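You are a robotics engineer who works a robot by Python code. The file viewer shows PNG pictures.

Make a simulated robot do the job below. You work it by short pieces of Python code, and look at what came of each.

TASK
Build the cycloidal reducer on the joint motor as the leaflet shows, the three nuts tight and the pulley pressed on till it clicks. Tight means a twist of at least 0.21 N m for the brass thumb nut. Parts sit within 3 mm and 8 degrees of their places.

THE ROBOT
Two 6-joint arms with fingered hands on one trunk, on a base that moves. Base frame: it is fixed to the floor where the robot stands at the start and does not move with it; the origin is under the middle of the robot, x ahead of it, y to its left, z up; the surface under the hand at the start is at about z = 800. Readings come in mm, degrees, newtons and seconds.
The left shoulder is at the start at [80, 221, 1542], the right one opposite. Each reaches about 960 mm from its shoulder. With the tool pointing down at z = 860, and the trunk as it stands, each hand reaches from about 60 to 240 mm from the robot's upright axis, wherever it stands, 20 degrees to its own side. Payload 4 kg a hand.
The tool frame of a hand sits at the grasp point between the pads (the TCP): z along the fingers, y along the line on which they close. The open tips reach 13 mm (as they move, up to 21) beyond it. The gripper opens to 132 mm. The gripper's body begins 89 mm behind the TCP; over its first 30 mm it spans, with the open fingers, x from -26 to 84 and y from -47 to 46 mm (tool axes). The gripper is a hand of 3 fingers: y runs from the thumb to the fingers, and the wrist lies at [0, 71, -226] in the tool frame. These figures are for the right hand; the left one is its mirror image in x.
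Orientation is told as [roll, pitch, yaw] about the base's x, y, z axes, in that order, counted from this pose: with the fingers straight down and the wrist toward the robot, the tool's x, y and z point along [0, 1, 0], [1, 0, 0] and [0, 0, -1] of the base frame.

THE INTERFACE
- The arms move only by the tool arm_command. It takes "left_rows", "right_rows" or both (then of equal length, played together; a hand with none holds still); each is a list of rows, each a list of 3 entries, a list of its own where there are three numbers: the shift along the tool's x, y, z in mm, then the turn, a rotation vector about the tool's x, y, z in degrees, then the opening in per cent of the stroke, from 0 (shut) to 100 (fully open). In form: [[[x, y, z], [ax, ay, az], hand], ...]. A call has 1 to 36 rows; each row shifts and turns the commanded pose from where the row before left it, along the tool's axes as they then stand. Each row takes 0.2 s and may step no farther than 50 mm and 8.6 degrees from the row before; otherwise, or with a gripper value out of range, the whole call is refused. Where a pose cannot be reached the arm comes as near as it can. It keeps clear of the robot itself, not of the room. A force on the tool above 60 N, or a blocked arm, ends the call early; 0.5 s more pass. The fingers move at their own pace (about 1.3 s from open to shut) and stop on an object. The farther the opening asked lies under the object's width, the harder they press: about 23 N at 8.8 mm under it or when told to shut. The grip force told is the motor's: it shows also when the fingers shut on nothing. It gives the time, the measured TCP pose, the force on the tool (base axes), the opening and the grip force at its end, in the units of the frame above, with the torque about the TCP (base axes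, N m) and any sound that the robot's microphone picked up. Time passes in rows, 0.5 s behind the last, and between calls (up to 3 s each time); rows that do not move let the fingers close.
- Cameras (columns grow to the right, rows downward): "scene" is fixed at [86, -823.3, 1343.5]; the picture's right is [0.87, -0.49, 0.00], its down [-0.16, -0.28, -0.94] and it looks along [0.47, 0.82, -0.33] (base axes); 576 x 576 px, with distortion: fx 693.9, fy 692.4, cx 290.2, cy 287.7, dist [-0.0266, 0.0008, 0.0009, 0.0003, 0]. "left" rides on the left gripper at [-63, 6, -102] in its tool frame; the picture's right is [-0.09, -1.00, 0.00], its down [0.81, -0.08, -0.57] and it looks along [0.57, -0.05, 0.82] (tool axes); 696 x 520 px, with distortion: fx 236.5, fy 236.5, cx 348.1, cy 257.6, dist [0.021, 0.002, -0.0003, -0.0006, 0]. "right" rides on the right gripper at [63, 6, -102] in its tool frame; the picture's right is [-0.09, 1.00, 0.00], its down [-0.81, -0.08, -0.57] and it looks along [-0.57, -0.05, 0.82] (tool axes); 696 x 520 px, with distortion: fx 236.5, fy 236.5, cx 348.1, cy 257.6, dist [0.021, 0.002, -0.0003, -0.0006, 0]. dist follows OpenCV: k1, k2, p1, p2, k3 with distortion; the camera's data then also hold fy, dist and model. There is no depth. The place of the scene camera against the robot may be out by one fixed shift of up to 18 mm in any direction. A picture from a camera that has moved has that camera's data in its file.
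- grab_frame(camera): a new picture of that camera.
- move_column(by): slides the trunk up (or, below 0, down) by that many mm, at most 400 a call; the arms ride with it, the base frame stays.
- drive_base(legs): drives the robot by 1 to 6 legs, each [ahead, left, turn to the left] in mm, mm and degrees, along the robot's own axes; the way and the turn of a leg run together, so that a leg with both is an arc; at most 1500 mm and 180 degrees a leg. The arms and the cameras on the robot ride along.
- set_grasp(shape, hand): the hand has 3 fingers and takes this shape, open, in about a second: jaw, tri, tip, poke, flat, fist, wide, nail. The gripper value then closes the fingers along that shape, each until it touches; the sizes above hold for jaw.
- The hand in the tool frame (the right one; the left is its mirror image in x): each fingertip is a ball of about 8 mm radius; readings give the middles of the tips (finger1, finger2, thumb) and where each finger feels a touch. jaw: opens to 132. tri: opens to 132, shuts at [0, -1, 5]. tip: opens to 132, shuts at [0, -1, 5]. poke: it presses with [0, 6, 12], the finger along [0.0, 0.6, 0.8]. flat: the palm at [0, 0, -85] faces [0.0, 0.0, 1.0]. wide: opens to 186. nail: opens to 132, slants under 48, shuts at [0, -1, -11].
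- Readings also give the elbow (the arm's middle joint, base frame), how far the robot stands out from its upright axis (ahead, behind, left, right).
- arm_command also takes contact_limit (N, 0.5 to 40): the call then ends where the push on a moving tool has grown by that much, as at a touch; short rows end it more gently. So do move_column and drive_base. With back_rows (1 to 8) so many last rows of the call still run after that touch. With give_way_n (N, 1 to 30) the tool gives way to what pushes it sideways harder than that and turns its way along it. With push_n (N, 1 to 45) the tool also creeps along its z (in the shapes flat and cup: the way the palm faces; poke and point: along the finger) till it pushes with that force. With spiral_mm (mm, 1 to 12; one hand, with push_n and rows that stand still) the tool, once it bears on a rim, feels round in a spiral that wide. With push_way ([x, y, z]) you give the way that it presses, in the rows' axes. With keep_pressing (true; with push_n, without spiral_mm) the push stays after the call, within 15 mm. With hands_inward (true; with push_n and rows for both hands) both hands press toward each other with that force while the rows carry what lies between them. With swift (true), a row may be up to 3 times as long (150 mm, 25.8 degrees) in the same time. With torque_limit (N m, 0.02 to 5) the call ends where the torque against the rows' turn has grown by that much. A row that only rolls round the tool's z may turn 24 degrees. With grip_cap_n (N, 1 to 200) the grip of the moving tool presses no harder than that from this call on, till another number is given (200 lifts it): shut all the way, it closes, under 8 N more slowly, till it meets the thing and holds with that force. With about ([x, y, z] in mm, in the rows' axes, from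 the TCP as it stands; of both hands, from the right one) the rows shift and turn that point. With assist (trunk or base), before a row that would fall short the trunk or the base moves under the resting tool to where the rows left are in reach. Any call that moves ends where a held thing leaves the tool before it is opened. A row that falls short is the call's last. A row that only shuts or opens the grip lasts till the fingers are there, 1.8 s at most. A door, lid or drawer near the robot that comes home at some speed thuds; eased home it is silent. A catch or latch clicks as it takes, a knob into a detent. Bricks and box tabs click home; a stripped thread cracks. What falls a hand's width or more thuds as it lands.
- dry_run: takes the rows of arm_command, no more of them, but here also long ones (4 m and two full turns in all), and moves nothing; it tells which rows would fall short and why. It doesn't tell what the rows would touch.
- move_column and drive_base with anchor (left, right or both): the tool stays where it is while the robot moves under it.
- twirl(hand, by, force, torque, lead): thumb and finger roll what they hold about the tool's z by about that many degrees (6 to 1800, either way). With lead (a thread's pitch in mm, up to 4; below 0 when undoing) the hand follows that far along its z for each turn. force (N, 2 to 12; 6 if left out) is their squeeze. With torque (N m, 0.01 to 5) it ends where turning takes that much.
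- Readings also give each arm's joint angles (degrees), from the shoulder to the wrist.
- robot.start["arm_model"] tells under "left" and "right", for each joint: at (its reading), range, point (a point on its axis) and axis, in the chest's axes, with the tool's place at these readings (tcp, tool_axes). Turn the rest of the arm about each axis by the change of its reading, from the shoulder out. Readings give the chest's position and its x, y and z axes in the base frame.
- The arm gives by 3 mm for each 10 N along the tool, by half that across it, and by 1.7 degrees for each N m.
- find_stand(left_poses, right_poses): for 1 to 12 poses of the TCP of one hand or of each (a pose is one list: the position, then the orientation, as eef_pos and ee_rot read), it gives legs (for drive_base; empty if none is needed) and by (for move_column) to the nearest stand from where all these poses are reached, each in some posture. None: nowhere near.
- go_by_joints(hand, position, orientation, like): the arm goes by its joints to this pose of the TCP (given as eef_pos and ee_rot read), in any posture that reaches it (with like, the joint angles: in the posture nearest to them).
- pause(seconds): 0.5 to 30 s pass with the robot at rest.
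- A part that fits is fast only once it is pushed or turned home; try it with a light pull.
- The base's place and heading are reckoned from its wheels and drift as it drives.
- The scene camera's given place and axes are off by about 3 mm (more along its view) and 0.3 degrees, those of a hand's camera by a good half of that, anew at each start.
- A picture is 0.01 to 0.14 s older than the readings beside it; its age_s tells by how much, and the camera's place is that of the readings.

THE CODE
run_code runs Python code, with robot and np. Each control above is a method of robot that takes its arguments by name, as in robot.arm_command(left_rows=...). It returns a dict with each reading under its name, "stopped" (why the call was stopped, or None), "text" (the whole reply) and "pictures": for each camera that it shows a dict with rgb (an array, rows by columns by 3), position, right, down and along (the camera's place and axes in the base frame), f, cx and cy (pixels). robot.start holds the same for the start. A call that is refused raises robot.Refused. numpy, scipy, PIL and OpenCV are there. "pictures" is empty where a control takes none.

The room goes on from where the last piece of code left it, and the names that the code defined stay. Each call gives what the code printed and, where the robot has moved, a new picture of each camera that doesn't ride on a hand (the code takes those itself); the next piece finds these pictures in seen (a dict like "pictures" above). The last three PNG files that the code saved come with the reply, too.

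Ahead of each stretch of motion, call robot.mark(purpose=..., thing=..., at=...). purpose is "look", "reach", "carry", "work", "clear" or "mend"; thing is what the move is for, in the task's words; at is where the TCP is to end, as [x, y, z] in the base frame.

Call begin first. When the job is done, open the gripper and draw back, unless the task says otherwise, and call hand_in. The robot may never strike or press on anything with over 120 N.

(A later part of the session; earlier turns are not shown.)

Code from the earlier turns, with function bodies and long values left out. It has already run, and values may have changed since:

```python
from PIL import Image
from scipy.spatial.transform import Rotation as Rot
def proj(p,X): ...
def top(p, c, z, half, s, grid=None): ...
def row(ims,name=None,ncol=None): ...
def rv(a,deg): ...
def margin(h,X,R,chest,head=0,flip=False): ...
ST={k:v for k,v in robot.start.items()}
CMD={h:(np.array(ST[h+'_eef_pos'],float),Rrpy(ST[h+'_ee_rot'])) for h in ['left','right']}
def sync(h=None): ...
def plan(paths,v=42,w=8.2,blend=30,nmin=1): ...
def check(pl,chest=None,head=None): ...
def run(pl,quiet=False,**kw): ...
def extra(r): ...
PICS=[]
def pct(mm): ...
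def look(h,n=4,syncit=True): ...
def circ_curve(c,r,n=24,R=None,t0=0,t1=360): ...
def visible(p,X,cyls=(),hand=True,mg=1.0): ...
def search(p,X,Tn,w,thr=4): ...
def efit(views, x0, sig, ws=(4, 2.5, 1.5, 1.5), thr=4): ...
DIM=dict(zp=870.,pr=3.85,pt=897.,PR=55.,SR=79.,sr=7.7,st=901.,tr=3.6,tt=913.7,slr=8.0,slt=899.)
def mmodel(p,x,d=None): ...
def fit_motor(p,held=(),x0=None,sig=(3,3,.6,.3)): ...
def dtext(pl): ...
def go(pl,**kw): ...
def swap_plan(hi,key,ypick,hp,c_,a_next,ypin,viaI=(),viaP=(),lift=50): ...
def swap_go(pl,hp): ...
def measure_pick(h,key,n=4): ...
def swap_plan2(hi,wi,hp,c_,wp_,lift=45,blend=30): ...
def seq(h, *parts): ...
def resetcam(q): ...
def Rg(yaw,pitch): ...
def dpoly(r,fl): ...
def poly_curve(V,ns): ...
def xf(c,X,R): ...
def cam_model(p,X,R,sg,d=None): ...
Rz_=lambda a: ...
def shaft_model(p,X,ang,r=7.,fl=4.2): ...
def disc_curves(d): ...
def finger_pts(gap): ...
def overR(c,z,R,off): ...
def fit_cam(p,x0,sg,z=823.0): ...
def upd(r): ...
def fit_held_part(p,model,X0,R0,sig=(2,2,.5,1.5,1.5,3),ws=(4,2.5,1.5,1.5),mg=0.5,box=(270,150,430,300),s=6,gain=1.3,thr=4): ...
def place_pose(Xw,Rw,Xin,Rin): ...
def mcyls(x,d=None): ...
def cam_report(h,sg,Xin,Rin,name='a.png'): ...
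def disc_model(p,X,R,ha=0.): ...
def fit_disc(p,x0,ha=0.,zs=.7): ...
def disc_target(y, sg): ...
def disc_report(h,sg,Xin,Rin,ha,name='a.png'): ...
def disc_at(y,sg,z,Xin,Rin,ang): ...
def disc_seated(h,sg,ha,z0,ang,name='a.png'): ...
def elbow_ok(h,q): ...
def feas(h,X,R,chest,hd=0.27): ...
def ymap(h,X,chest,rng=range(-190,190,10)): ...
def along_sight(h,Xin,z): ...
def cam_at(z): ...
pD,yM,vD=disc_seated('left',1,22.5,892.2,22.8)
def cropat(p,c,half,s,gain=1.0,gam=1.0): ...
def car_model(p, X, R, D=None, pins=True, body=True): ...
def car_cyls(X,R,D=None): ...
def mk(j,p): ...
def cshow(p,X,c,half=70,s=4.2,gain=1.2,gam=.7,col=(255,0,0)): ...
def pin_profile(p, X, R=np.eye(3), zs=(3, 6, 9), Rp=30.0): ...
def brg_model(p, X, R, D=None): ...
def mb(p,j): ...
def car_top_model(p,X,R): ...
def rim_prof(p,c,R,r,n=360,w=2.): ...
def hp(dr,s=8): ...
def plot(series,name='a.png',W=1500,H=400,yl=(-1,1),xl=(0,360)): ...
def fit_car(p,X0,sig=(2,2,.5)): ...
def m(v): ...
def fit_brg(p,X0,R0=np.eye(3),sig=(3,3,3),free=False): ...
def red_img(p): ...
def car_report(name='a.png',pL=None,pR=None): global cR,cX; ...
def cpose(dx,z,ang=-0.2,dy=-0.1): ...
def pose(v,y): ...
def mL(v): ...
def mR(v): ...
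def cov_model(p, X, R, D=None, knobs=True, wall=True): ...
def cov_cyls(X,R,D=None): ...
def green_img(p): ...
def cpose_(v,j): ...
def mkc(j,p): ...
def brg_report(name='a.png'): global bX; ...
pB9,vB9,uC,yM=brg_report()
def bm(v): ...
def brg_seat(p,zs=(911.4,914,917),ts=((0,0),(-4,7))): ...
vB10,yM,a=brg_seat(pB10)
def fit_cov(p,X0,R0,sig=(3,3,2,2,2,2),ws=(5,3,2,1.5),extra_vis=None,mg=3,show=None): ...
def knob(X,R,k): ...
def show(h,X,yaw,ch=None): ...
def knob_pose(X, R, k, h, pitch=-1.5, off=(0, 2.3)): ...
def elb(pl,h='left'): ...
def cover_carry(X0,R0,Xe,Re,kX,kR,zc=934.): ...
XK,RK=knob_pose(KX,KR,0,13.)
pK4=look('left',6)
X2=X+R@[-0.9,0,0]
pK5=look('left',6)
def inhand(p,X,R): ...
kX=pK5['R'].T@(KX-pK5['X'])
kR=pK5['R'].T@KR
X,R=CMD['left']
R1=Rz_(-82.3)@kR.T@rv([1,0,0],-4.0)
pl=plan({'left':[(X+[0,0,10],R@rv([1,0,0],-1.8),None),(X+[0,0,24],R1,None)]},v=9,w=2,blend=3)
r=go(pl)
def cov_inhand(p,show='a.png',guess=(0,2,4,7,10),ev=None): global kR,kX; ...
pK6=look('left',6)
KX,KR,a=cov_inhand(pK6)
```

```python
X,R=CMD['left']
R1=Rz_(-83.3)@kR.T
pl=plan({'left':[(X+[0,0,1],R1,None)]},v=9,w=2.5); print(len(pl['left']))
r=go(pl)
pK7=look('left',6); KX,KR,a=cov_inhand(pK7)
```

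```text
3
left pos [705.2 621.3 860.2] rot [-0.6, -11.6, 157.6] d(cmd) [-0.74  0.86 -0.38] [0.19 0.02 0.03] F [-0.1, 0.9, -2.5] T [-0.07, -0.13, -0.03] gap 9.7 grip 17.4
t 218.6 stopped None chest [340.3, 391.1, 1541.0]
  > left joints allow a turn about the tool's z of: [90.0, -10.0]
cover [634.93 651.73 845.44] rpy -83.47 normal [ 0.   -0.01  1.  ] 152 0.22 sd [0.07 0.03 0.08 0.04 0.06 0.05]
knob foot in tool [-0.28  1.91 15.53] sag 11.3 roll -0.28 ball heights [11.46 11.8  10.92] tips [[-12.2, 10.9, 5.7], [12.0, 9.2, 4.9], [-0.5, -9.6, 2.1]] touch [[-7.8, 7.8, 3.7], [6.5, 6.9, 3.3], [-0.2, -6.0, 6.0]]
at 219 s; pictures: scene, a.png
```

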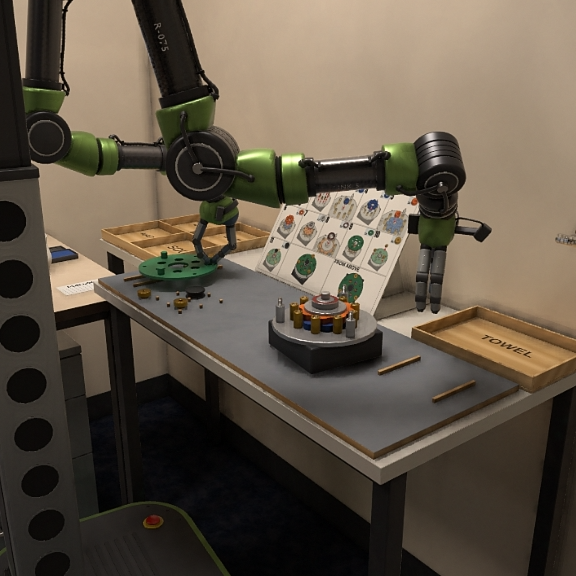

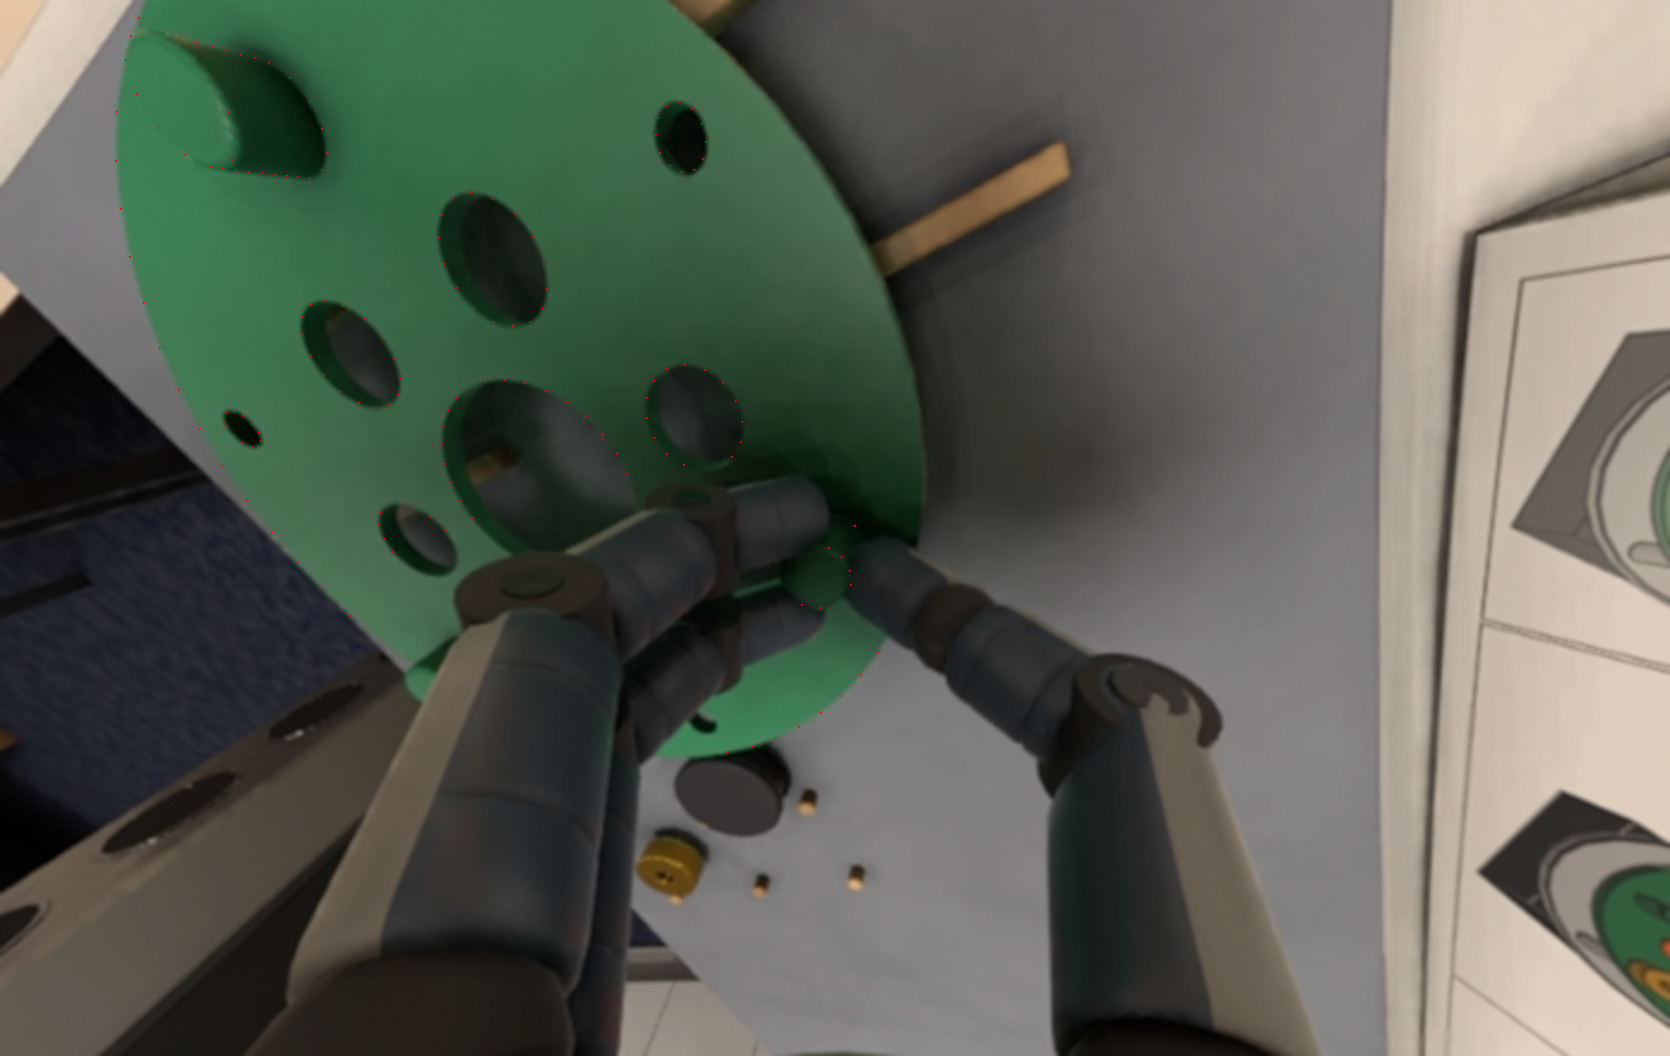

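```python
def cover_carry(X0,R0,Xe,Re,kX,kR,zc=942.):
    a0=Rot.from_matrix(R0).as_euler('ZYX',degrees=True)[0]; a1=Rot.from_matrix(Re).as_euler('ZYX',degrees=True)[0]
    da=(a1-a0)%360-360; T0=Rot.from_matrix(R0@Rz_(-a0)).as_rotvec(); W=[]
    for t in np.linspace(0,1,21)[1:]:
        c=X0+(Xe-X0)*t; c[0]+=22*np.sin(np.pi*t); s=min(1,t/.55); c[2]=X0[2]+(zc-X0[2])*(1-(1-s)**2)
        if t==1: c[2]=zc-3
        R=Rot.from_rotvec(T0*(1-t)).as_matrix()@Rz_(a0+da*t); W.append((*place_pose(c,R,kX,kR),None))
    return W+[(*place_pose(Xe,Re,kX,kR),None)]
W=cover_carry(KX,KR,np.array([714.3,135,924.5]),Rz_(150.6),kX,kR)
pl=plan({'left':W},v=34,w=7,blend=8); check(pl); print(elb(pl),dtext(pl)); print(np.round([q[0]+q[1]@kX for q in pl['left']]))
```

```text
left 21 margins [22, 21, 21, 21, 21, 22, 24, 26, 29, 32, 35, 34, 34, 33, 32, 31, 30, 29, 28, 29, 31] end q [-63.41  30.77  54.66  29.   -83.64  91.69]
[71, 78, 85, 92, 98, 103, 108, 111, 114, 117, 120, 123, 127, 131, 136, 141, 147, 152, 157, 160, 162] left hand would fall short: row 19, 20 (row 19: the arm would meet the other arm; short by 15.0 mm and 5.0 degrees; no clear posture reaches the last pose from here; it does with the base -71.0 mm ahead and -71.0 to the left; it does with the tool turned by [-13.0, -8.0, -3.0] degrees about the base axes; with assist the robot looks for a place from which the rows are in reach)
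[[638. 639. 854.]
 [645. 616. 868.]
 [652. 592. 881.]
 [658. 568. 894.]
 [665. 543. 905.]
 [672. 516. 915.]
 [678. 489. 924.]
 [684. 461. 931.]
 [690. 433. 937.]
 [695. 405. 940.]
 [699. 378. 942.]
 [703. 350. 942.]
 [706. 322. 942.]
 [708. 294. 942.]
 [710. 266. 942.]
 [711. 238. 942.]
 [712. 210. 942.]
 [713. 182. 942.]
 [714. 154. 941.]
 [714. 136. 936.]
 [714. 135. 924.]]
at 219 s; pictures: scene
```

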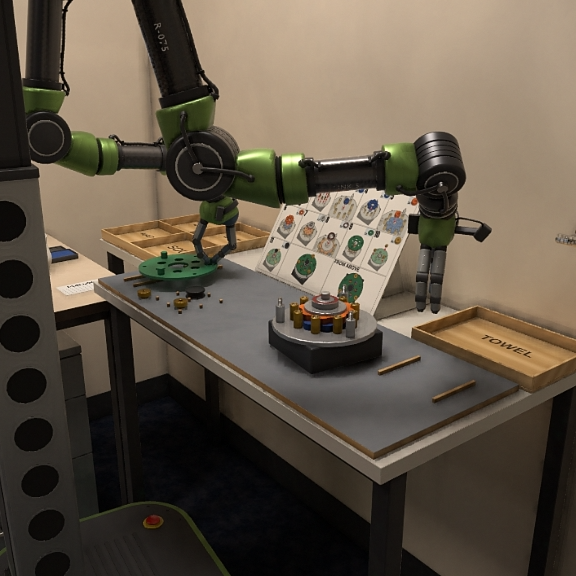

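```python
sync('right')
for XW,yw in [([815,-60,935],-147),([795,-82,930],-155),([770,-105,925],-163),([830,-90,930],-148)]:
    pl=plan({'left':W,'right':[(XW,Rg(yw,-1),None)]},v=34,w=7,blend=8); print(XW,yw,round(margin('right',np.array(XW,float),Rg(yw,-1),np.array(ST['chest position']),.3)[0]),dtext(pl))
```

```text
[815, -60, 935] -147 34 every row is in reach
[795, -82, 930] -155 37 every row is in reach
[770, -105, 925] -163 39 every row is in reach
[830, -90, 930] -148 35 every row is in reach
at 219 s; pictures: scene
```

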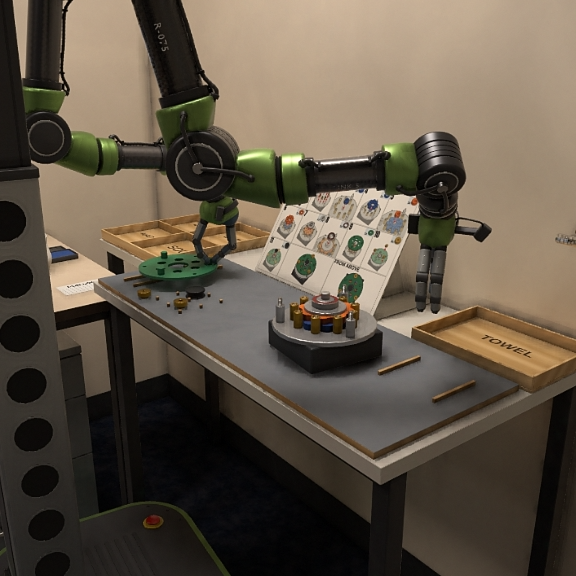

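```python
RW=Rg(-150,-1)@rv([0,1,0],-14); XW=np.array([803,-58,925.])
pl=plan({'left':W,'right':[(XW,RW,None)]},v=34,w=7,blend=8); print(dtext(pl)); check({'right':pl['right']})
robot.mark(purpose='carry',thing='green cover',at=[float(v) for v in W[-1][0]])
r=go(pl)
pK8=look('left',6); pW=look('right',8); KX,KR,a=cov_inhand(pK8,show=None,guess=(-2,0,2,4))
a.save('a.png'); cropat(pW,[714,135,905],110,6,1.1,.9)[0].save('b.png')
```

```text
every row is in reach
right 21 margins [29, 29, 29, 29, 29, 29, 28, 28, 28, 28, 28, 28, 27, 27, 27, 27, 27, 27, 27, 27, 27] end q [ 41.34  14.3   74.77  40.85 -87.71 113.09]
left pos [649.5  96.3 939.6] rot [0.1, -10.6, 31.5] d(cmd) [1.33 0.09 0.24] [-0.05  0.79  0.03] F [0.4, 0.7, -1.8] T [-0.07, 0.15, 0.02] gap 9.7 grip 18.2
right pos [802.6 -59.8 923.8] rot [-13.7, -0.9, -150.2] d(cmd) [-0.4 -1.8 -1.2] [-0.21 -0.24 -0.2 ] F [0.0, 0.9, 0.0] T [0.01, 0.0, 0.02] gap 69.9 grip 0.1
t 223.4 stopped None chest [341.3, 388.9, 1539.8]
  > left joints allow a turn about the tool's z of: [30.0, -70.0]
  > right joints allow a turn about the tool's z of: [40.0, -50.0]
cover [715.72 134.38 922.96] rpy 150.53 normal [0.02 0.01 1.  ] 152 0.23 sd [0.05 0.05 0.08 0.04 0.05 0.05]
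knob foot in tool [-0.49  1.32 16.03] sag 11.92 roll -0.03 ball heights [12.1  12.52 11.38] tips [[-12.2, 10.9, 5.7], [12.0, 9.2, 4.9], [-0.5, -9.6, 2.1]] touch [[-8.5, 8.0, 4.1], [6.8, 6.2, 2.4], [-0.9, -5.9, 6.6]]
at 223 s; pictures: scene, a.png, b.png
```

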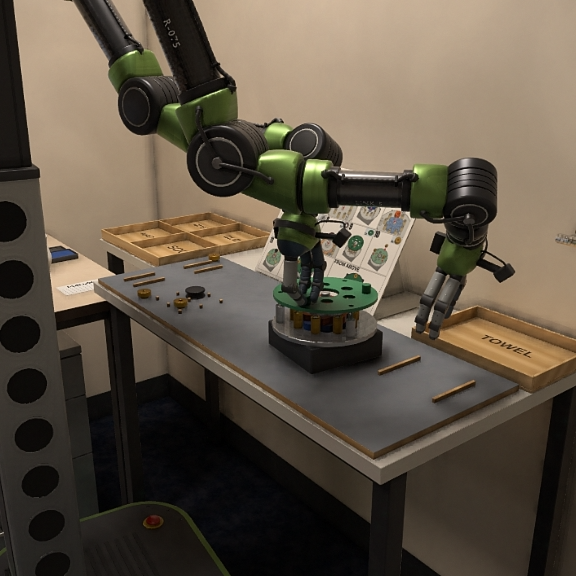

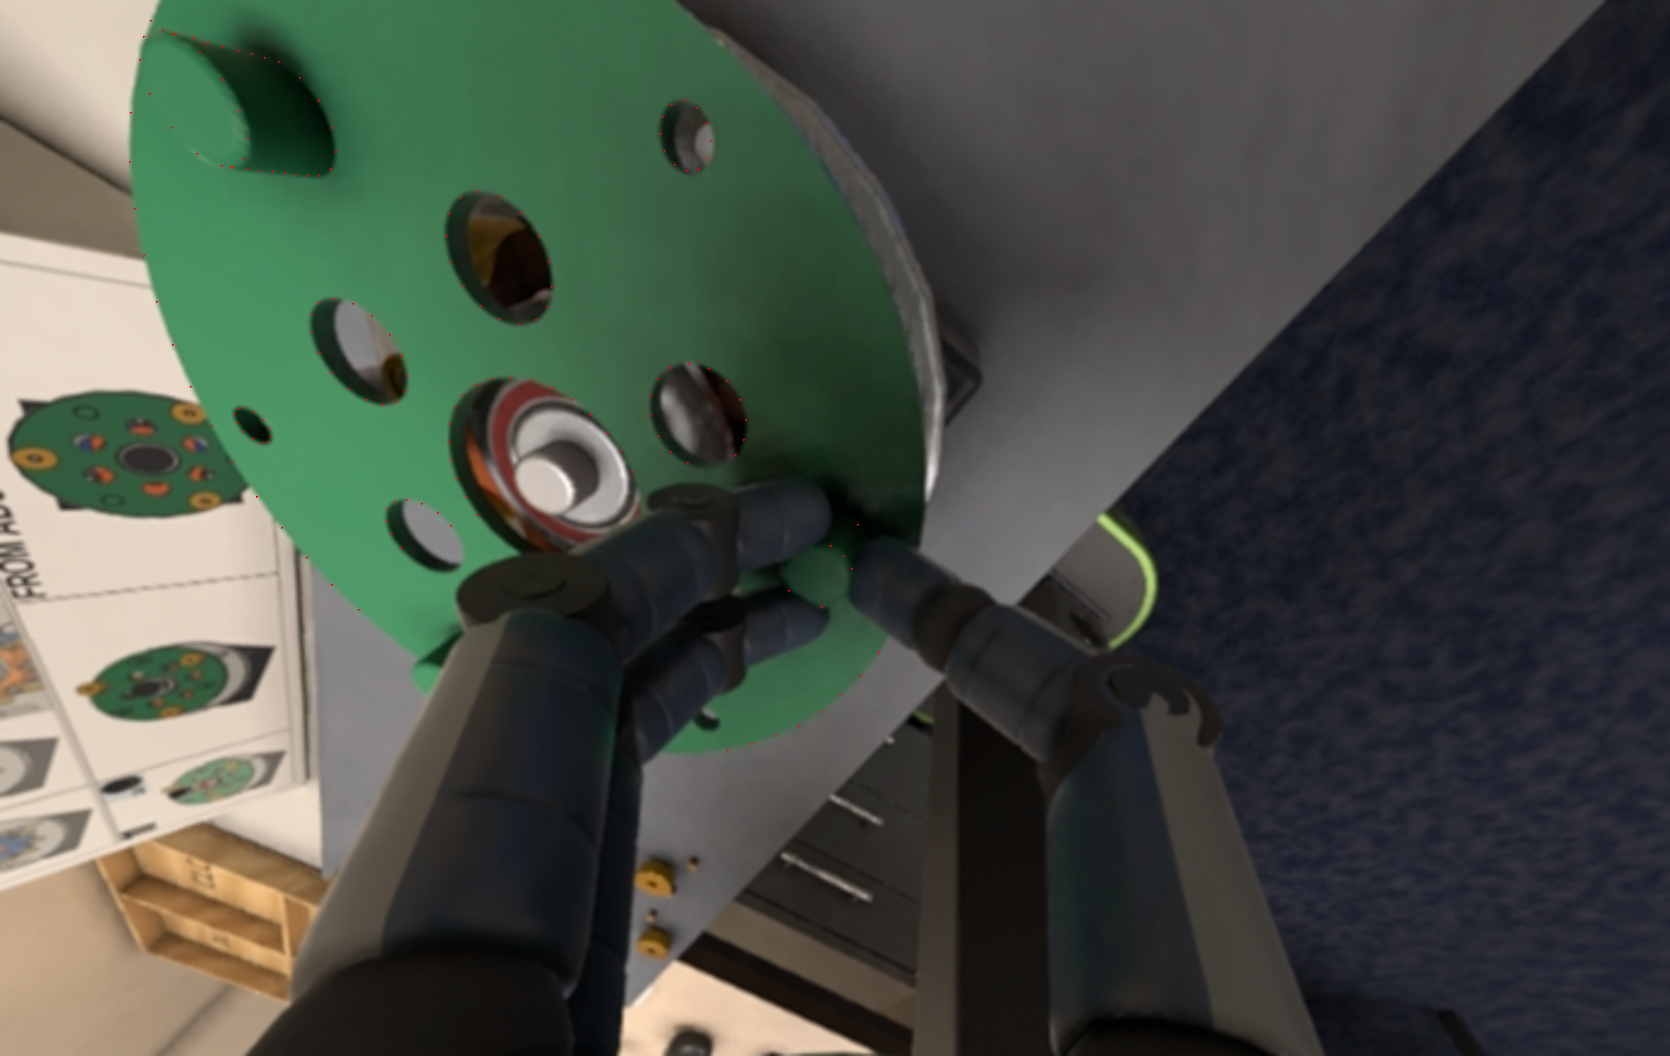

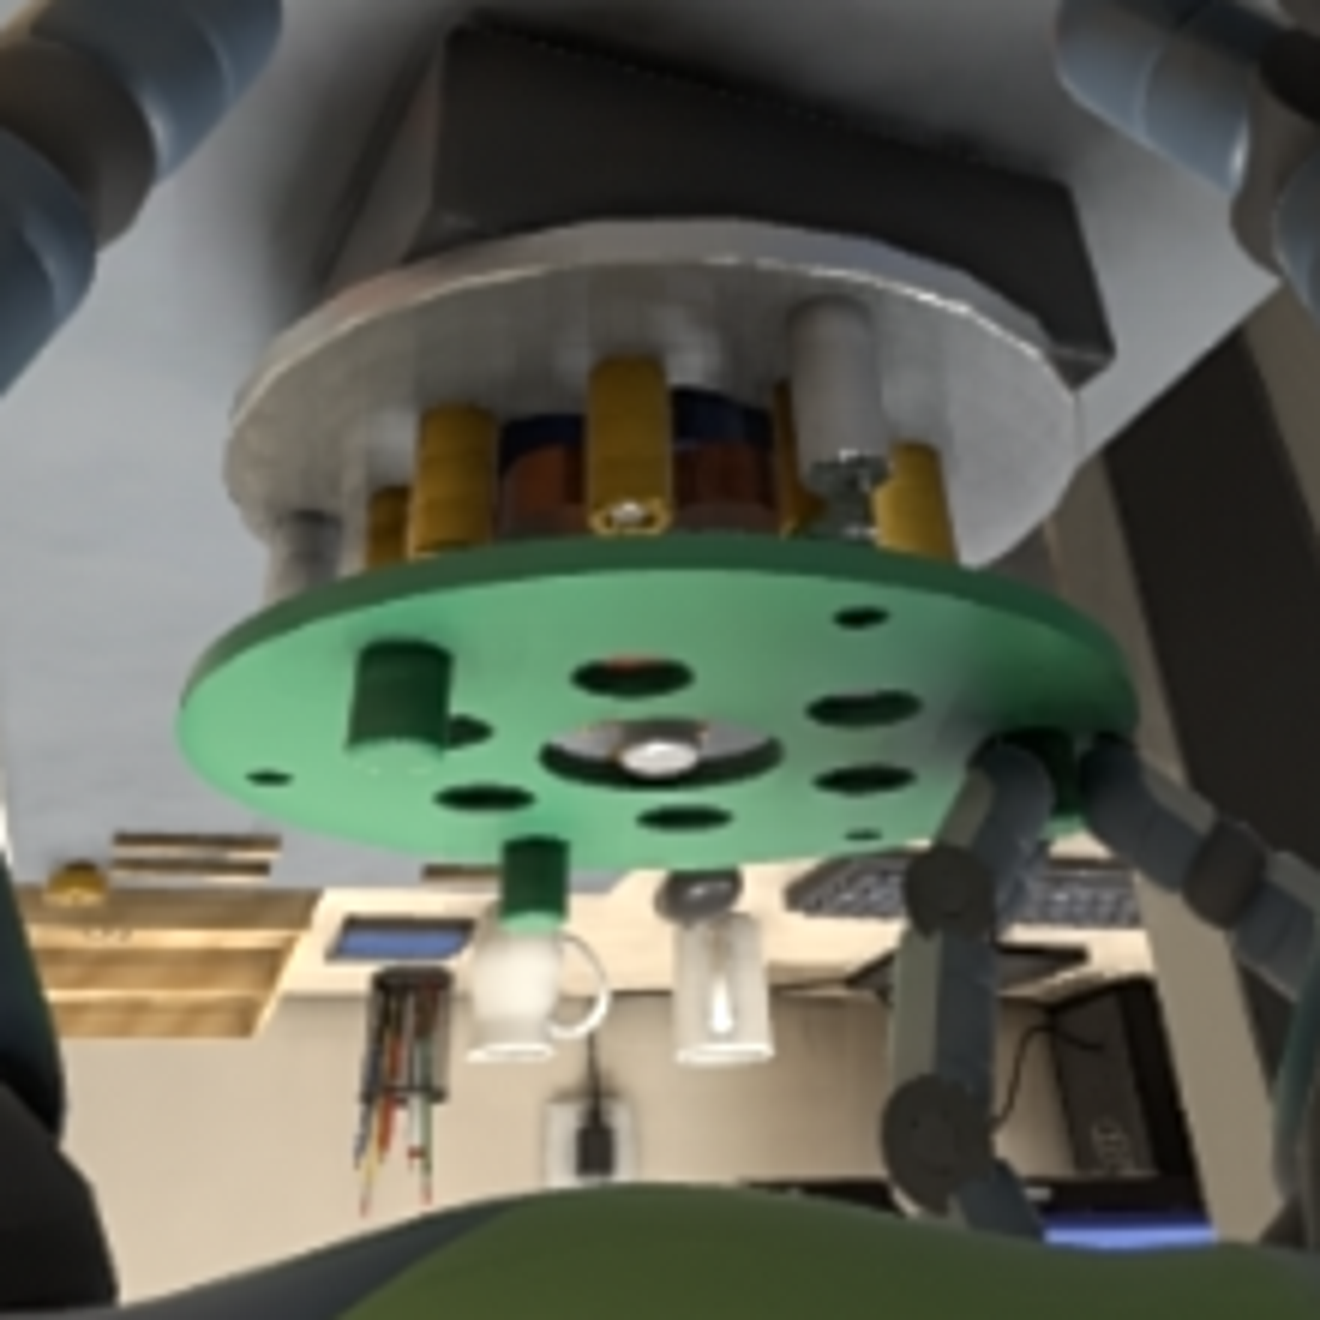

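```python
print(DIM)
def hole(X,R,k): a=np.radians(120*k); return X+R@[78.75*np.cos(a),78.75*np.sin(a),0]
def stud(y,a): a=np.radians(a+y[3]); return np.array([y[0]+78.75*np.cos(a),y[1]+78.75*np.sin(a),y[2]])
hR=hole(KX,KR,1); print(hR)
a=top(pK8,hR[:2],913.5,10,36,2); a=Image.fromarray(np.clip(np.array(a)*1.8,0,255).astype(np.uint8))
b=top(pK8,KX[:2],911,30,12,5)
# an earlier close view of a stud tip
c=top(pB9,stud(yM,270)[:2],913.5,10,36,2)
d=cropat(pD,stud(yM,30)+[0,0,908],30,12,1.2,.9)[0]
row([a,b,c,d],'a.png',2)
```

```text
{'zp': 869.4, 'pr': 3.92, 'pt': 897.0, 'PR': 54.9, 'SR': 78.75, 'sr': 7.87, 'st': 900.1, 'tr': 3.94, 'tt': 912.2, 'slr': 7.85, 'slt': 898.3}
[716.46  55.63 923.83]
at 223 s; pictures: a.png
```

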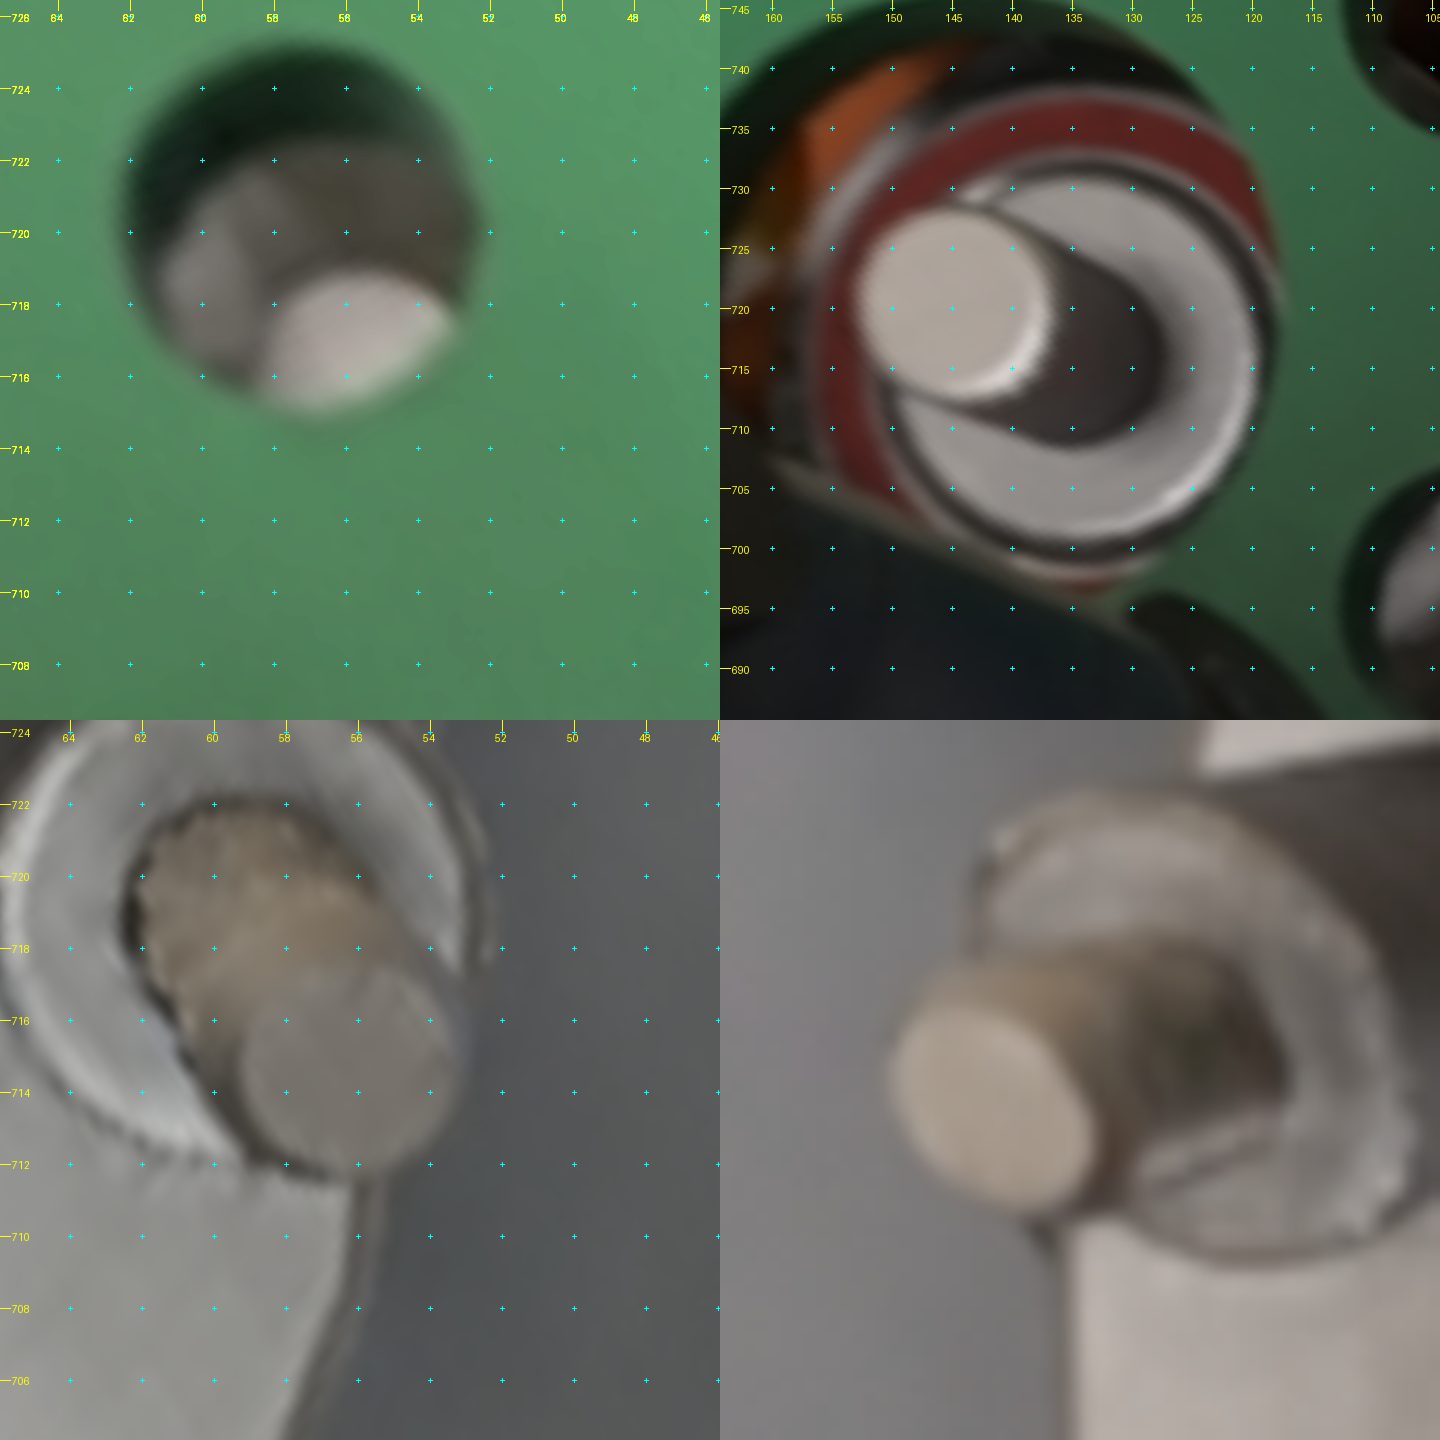

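```python
def side_report(pR,X0,R0,name='b.png'):
    y,i1=fit_motor(pR,[(X0[0],X0[1],X0[2]-6.3,X0[2],91.7)],sig=(3,3,.8,.01))
    q=green_img(pR)
    def pose(v): return X0+v[:3],Rot.from_rotvec(np.radians([v[4],v[5],0])).as_matrix()@R0@Rz_(v[3])
    m=lambda v:cov_model(pR,*pose(v),wall=True); B=knob(X0,R0,0)
    v,inf=efit([(q,m,lambda v,Q:visible(pR,Q,cov_cyls(*pose(v))+[(B[0],B[1],B[2]+2,B[2]+100,28)],mg=3))],np.zeros(6),(2,2,2,1,1.5,1.5),ws=(3,2,1.5)); X,R=pose(v)
    print('side: cover-motor',X[:2]-y[:2],'top z',X[2]-y[2],'angle',(Rot.from_matrix(R).as_euler('ZYX',degrees=True)[0]-150-y[3]).round(2),'normal',np.round(R[:,2]*1000)/10,inf['n'],inf['med'],inf['sd'])
    cshow(pR,[(m(v)[0][inf['D'][0][0]],(255,0,0)),(mmodel(pR,y)[0][i1['D'][0][0]],(0,255,255))],[714,135,900],100,7,1.1,.9).save(name); return X,R,y
_=side_report(pW,KX,KR)
```

```text
right motor [715.28 133.83  -0.46   0.5 ] n 156 0.25 [0.15 0.3  0.2  0.01]
side: cover-motor [0.35 1.67] top z 922.8239611842013 angle -0.11 normal [  1.8   1.5 100. ] 286 0.14 [0.14 0.32 0.11 0.07 0.05 0.05]
at 223 s; pictures: b.png
```

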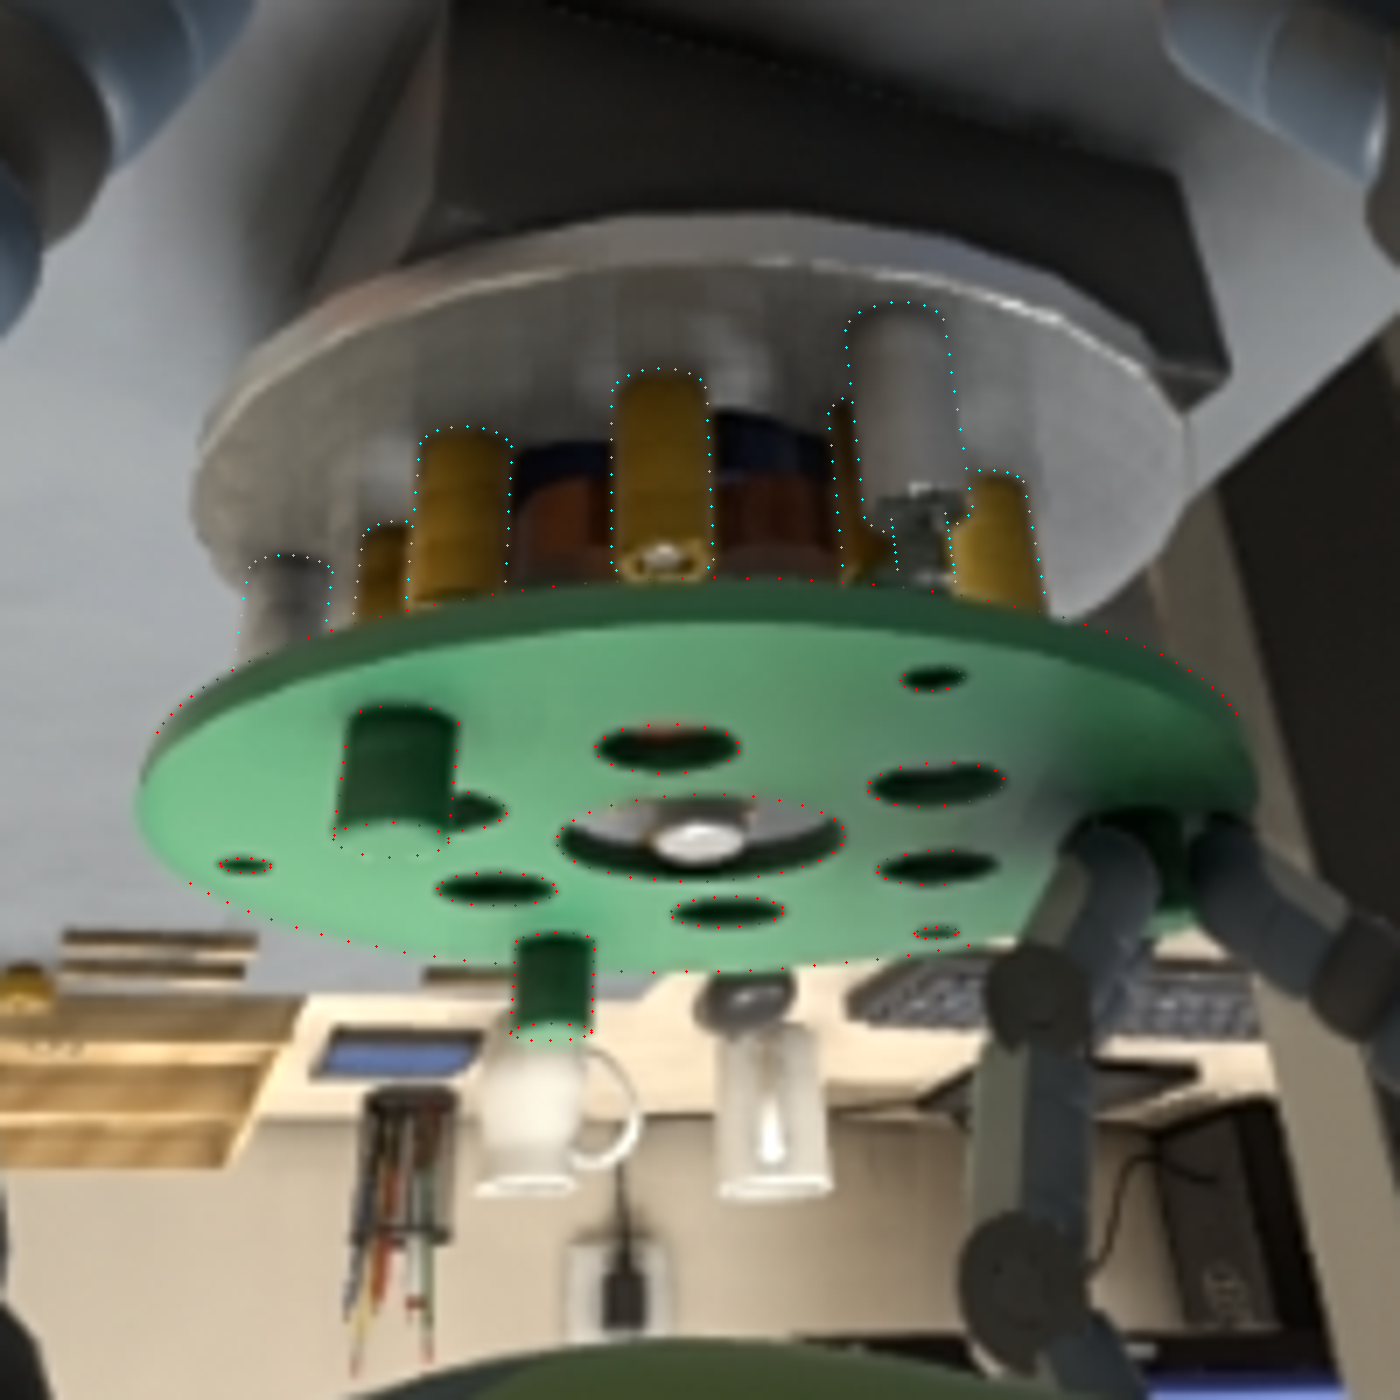

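```python
T0=Rot.from_matrix(KR@Rz_(-150.53)).as_rotvec()
def kp(f,dz,tl): return (*place_pose(KX+[-0.5*f,-0.5*f,-dz],Rot.from_rotvec(T0*tl).as_matrix()@Rz_(150.53+.06*f),kX,kR),0.)
ps=[kp(*a) for a in [(.6,.8,.7),(1,1.6,.45),(1,2.5,.4),(1,3.4,.4),(1,4.3,.4),(1,5.3,.4),(1,6.4,.4),(1,7.6,.4),(1,9,.4),(1,10.6,.4),(1,12.2,.4),(1,13.8,.4),(1,15.2,.4),(1,16.3,.4),(1,17.3,.4)]]
r=go({'left':ps},contact_limit=3)
pK9=look('left',6); pW=look('right',8); KX,KR,a=cov_inhand(pK9,show='a.png',guess=(-8,-5,-2,0,2))
_=side_report(pW,KX,KR)
```

```text
left pos [649.6  97.2 923.7] rot [-0.5, -11.8, 31.7] d(cmd) [0.2  1.75 1.91] [-0.2  -0.61  0.03] F [0.4, 0.0, -1.9] T [-0.11, 0.11, -0.02] gap 8.6 grip 18.4
t 226.8 stopped None chest [341.4, 388.6, 1539.7]
  > left joints allow a turn about the tool's z of: [40.0, -70.0]
cover [715.62 134.97 908.43] rpy 150.61 normal [-0.01  0.    1.  ] 146 0.26 sd [0.06 0.06 0.08 0.04 0.06 0.06]
knob foot in tool [-0.43  0.96 16.37] sag 11.27 roll 0.08 ball heights [12.   13.56 11.93] tips [[-12.9, 9.9, 5.9], [12.0, 8.2, 4.0], [-0.5, -9.6, 2.1]] touch [[-7.8, 7.4, 4.3], [6.9, 5.9, 3.6], [-1.1, -7.7, 6.9]]
right motor [715.34 133.76  -0.31   0.5 ] n 91 0.25 [0.23 0.41 0.29 0.01]
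side: cover-motor [0.16 1.03] top z 907.2897158786393 angle 0.07 normal [ -1.6   0.4 100. ] 273 0.2 [0.12 0.31 0.13 0.07 0.05 0.06]
at 227 s; pictures: scene, a.png, b.png
```

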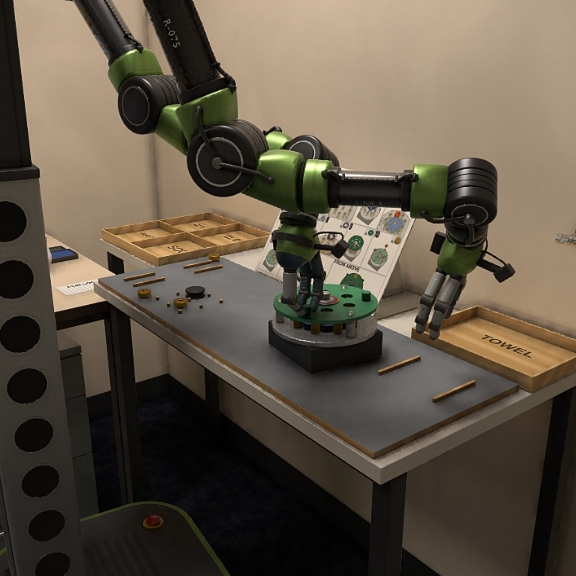

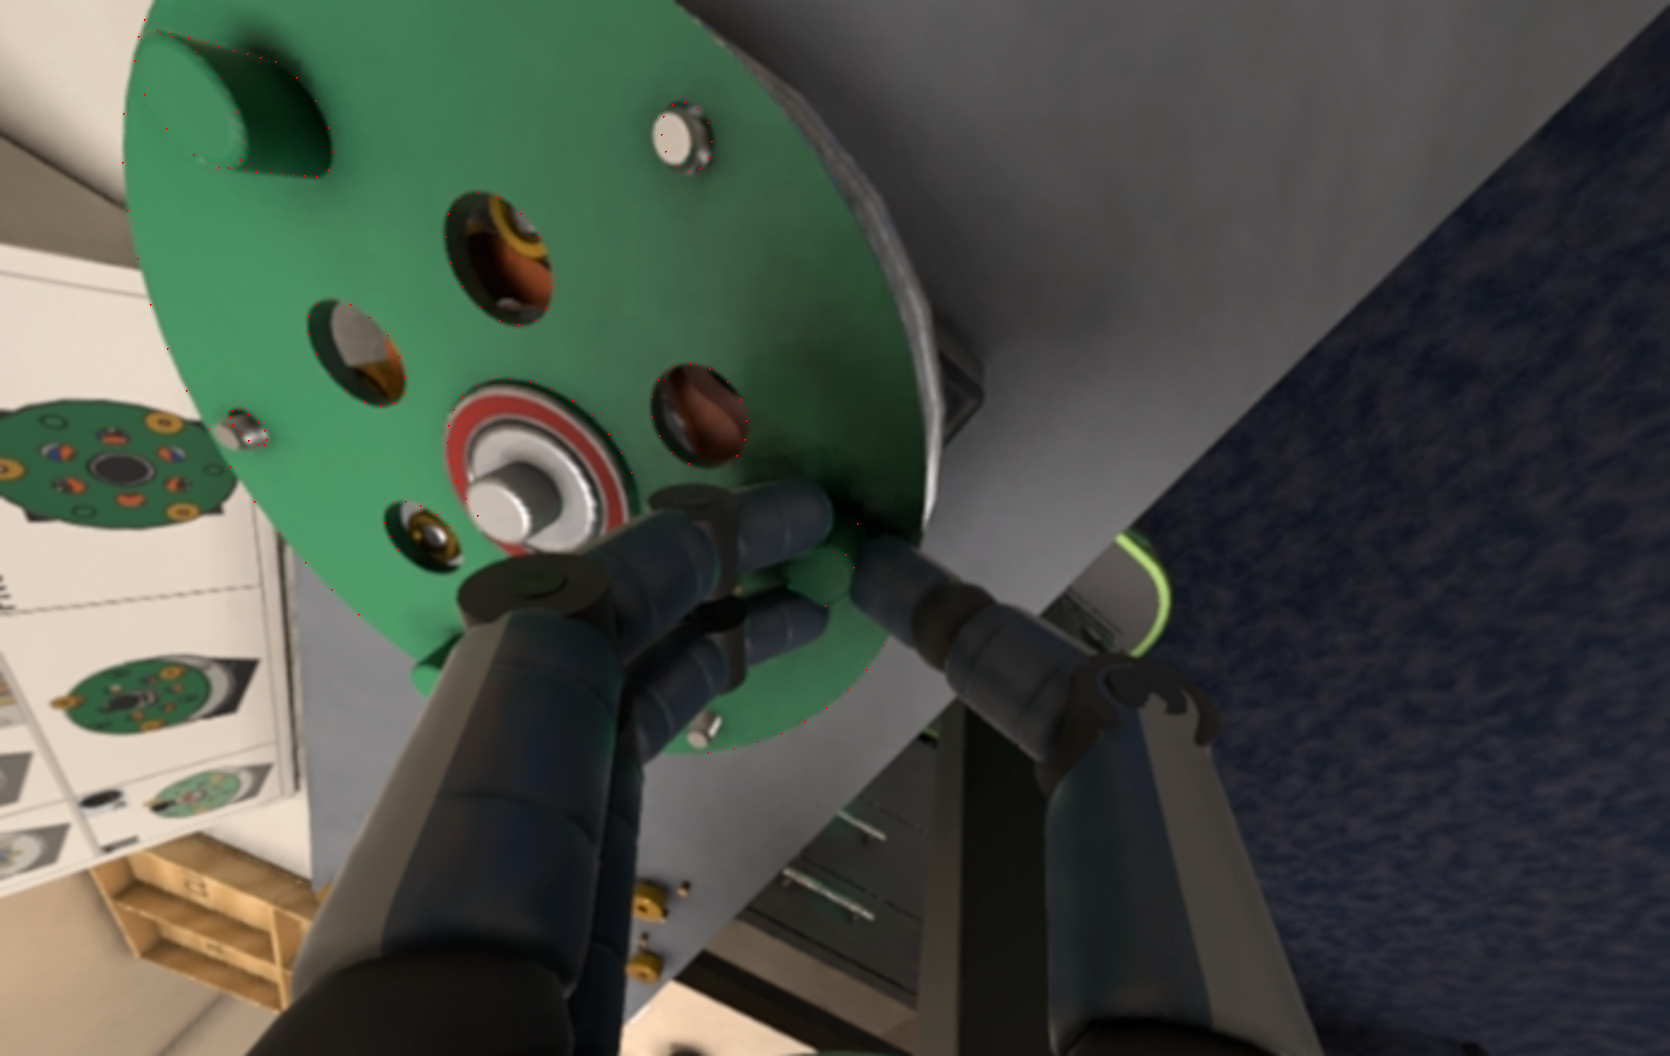

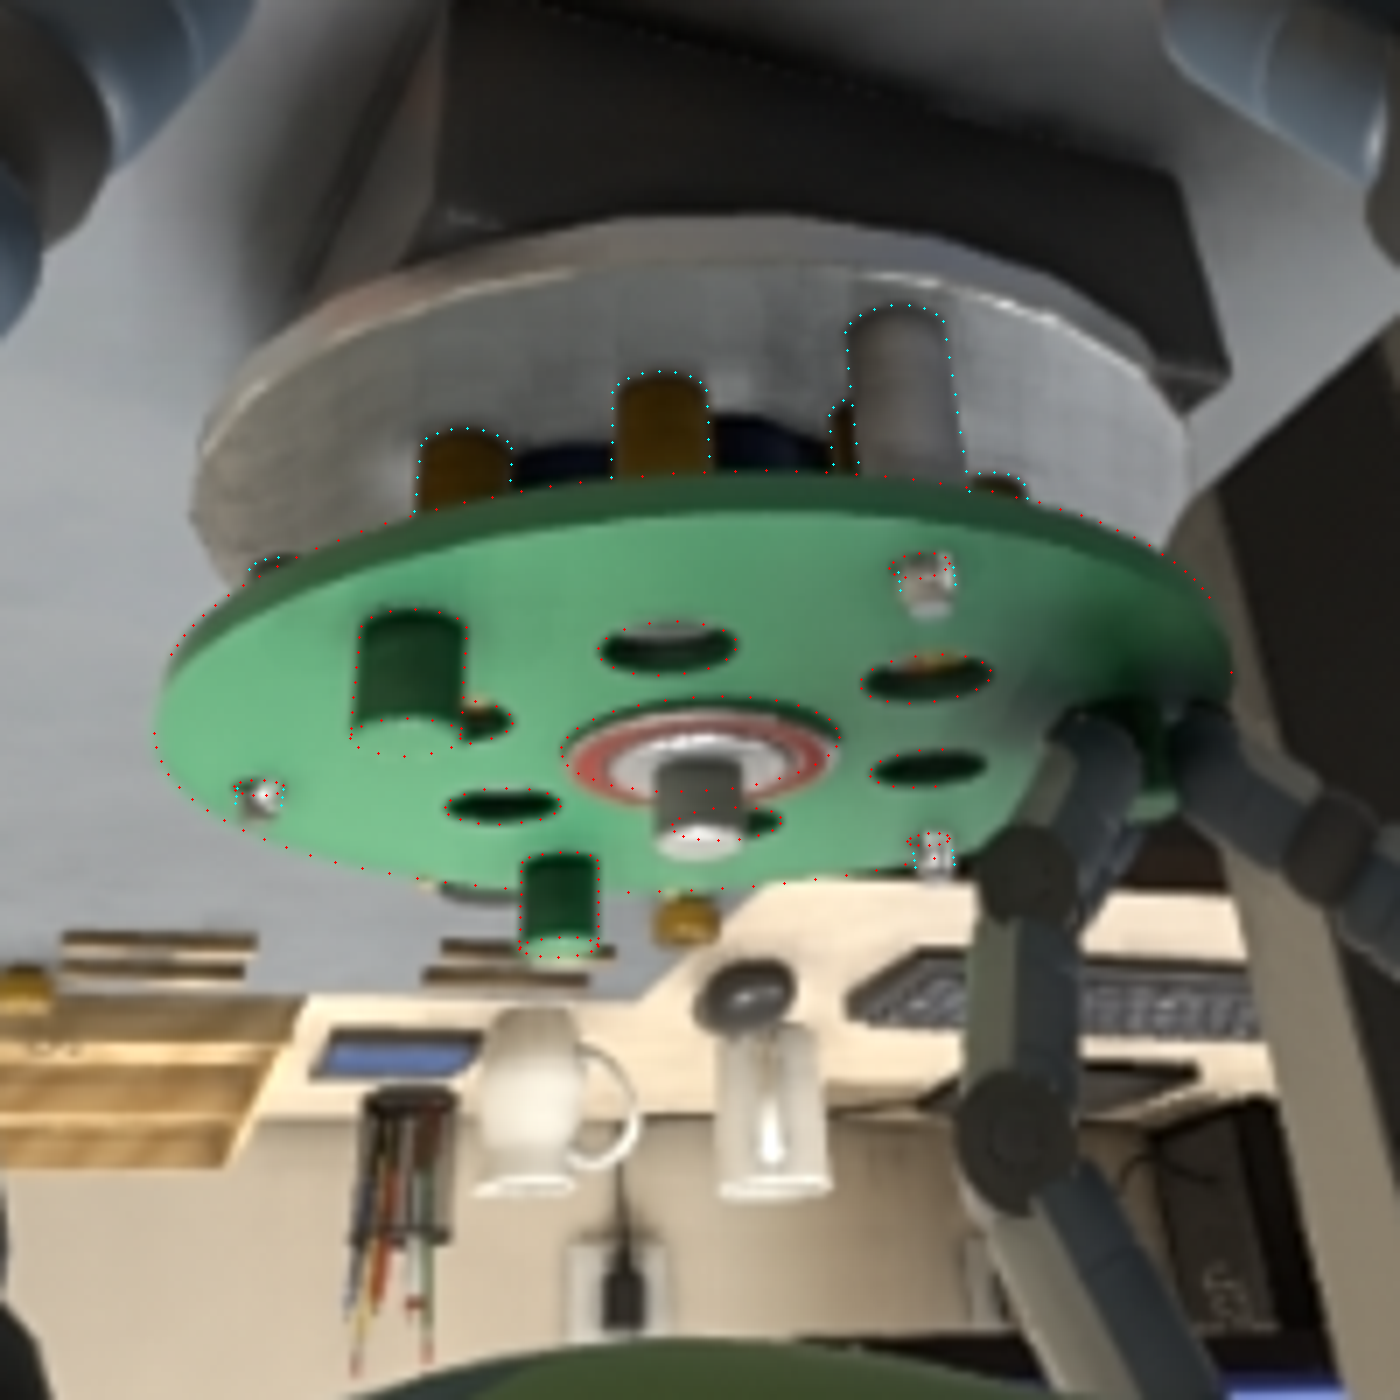

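```python
NUT0={'n1':[571.5,471.3],'n2':[525,567.3],'n3':[769,742]}
ims=[]
for k,c in NUT0.items():
    c=np.array([*c,820.]); cand=[]
    for i,p in enumerate(PICS):
        d=c-p['position']
        if d@np.array(p['along'])>0 and 'tips' in p and visible(p,circ_curve(c,17,12)[0],mg=-2).all(): cand.append((np.linalg.norm(d),i))
    cand=sorted(cand); sel=[]
    for dd,i in cand:
        if all(np.linalg.norm(PICS[i]['position']-PICS[j]['position'])>25 for j in sel): sel.append(i)
        if len(sel)==5: break
    print(k,[(i,PICS[i]['t'],round(np.linalg.norm(c-PICS[i]['position']))) for i in sel])
    sel+=[sel[-1]]*(5-len(sel))
    for i in sel:
        p=PICS[i]; w=np.ptp(proj(p,circ_curve(c,26,12)[0]),axis=0).max()/2; im,b=cropat(p,c,w,370/(2*w),1.3,.8); ims.append(im.resize((370,370)))
row(ims,'a.png',5)
```

```text
n1 [(31, 49.8, 201), (62, 99.8, 215), (51, 72.7, 222), (49, 70.4, 240), (119, 218.6, 298)]
n2 [(31, 49.8, 204), (113, 209.1, 255), (61, 98.4, 273), (62, 99.8, 290), (77, 146.2, 336)]
n3 [(23, 36.2, 172), (20, 33.1, 194), (3, 11.4, 224), (61, 98.4, 355), (62, 99.8, 363)]
at 227 s; pictures: a.png
```

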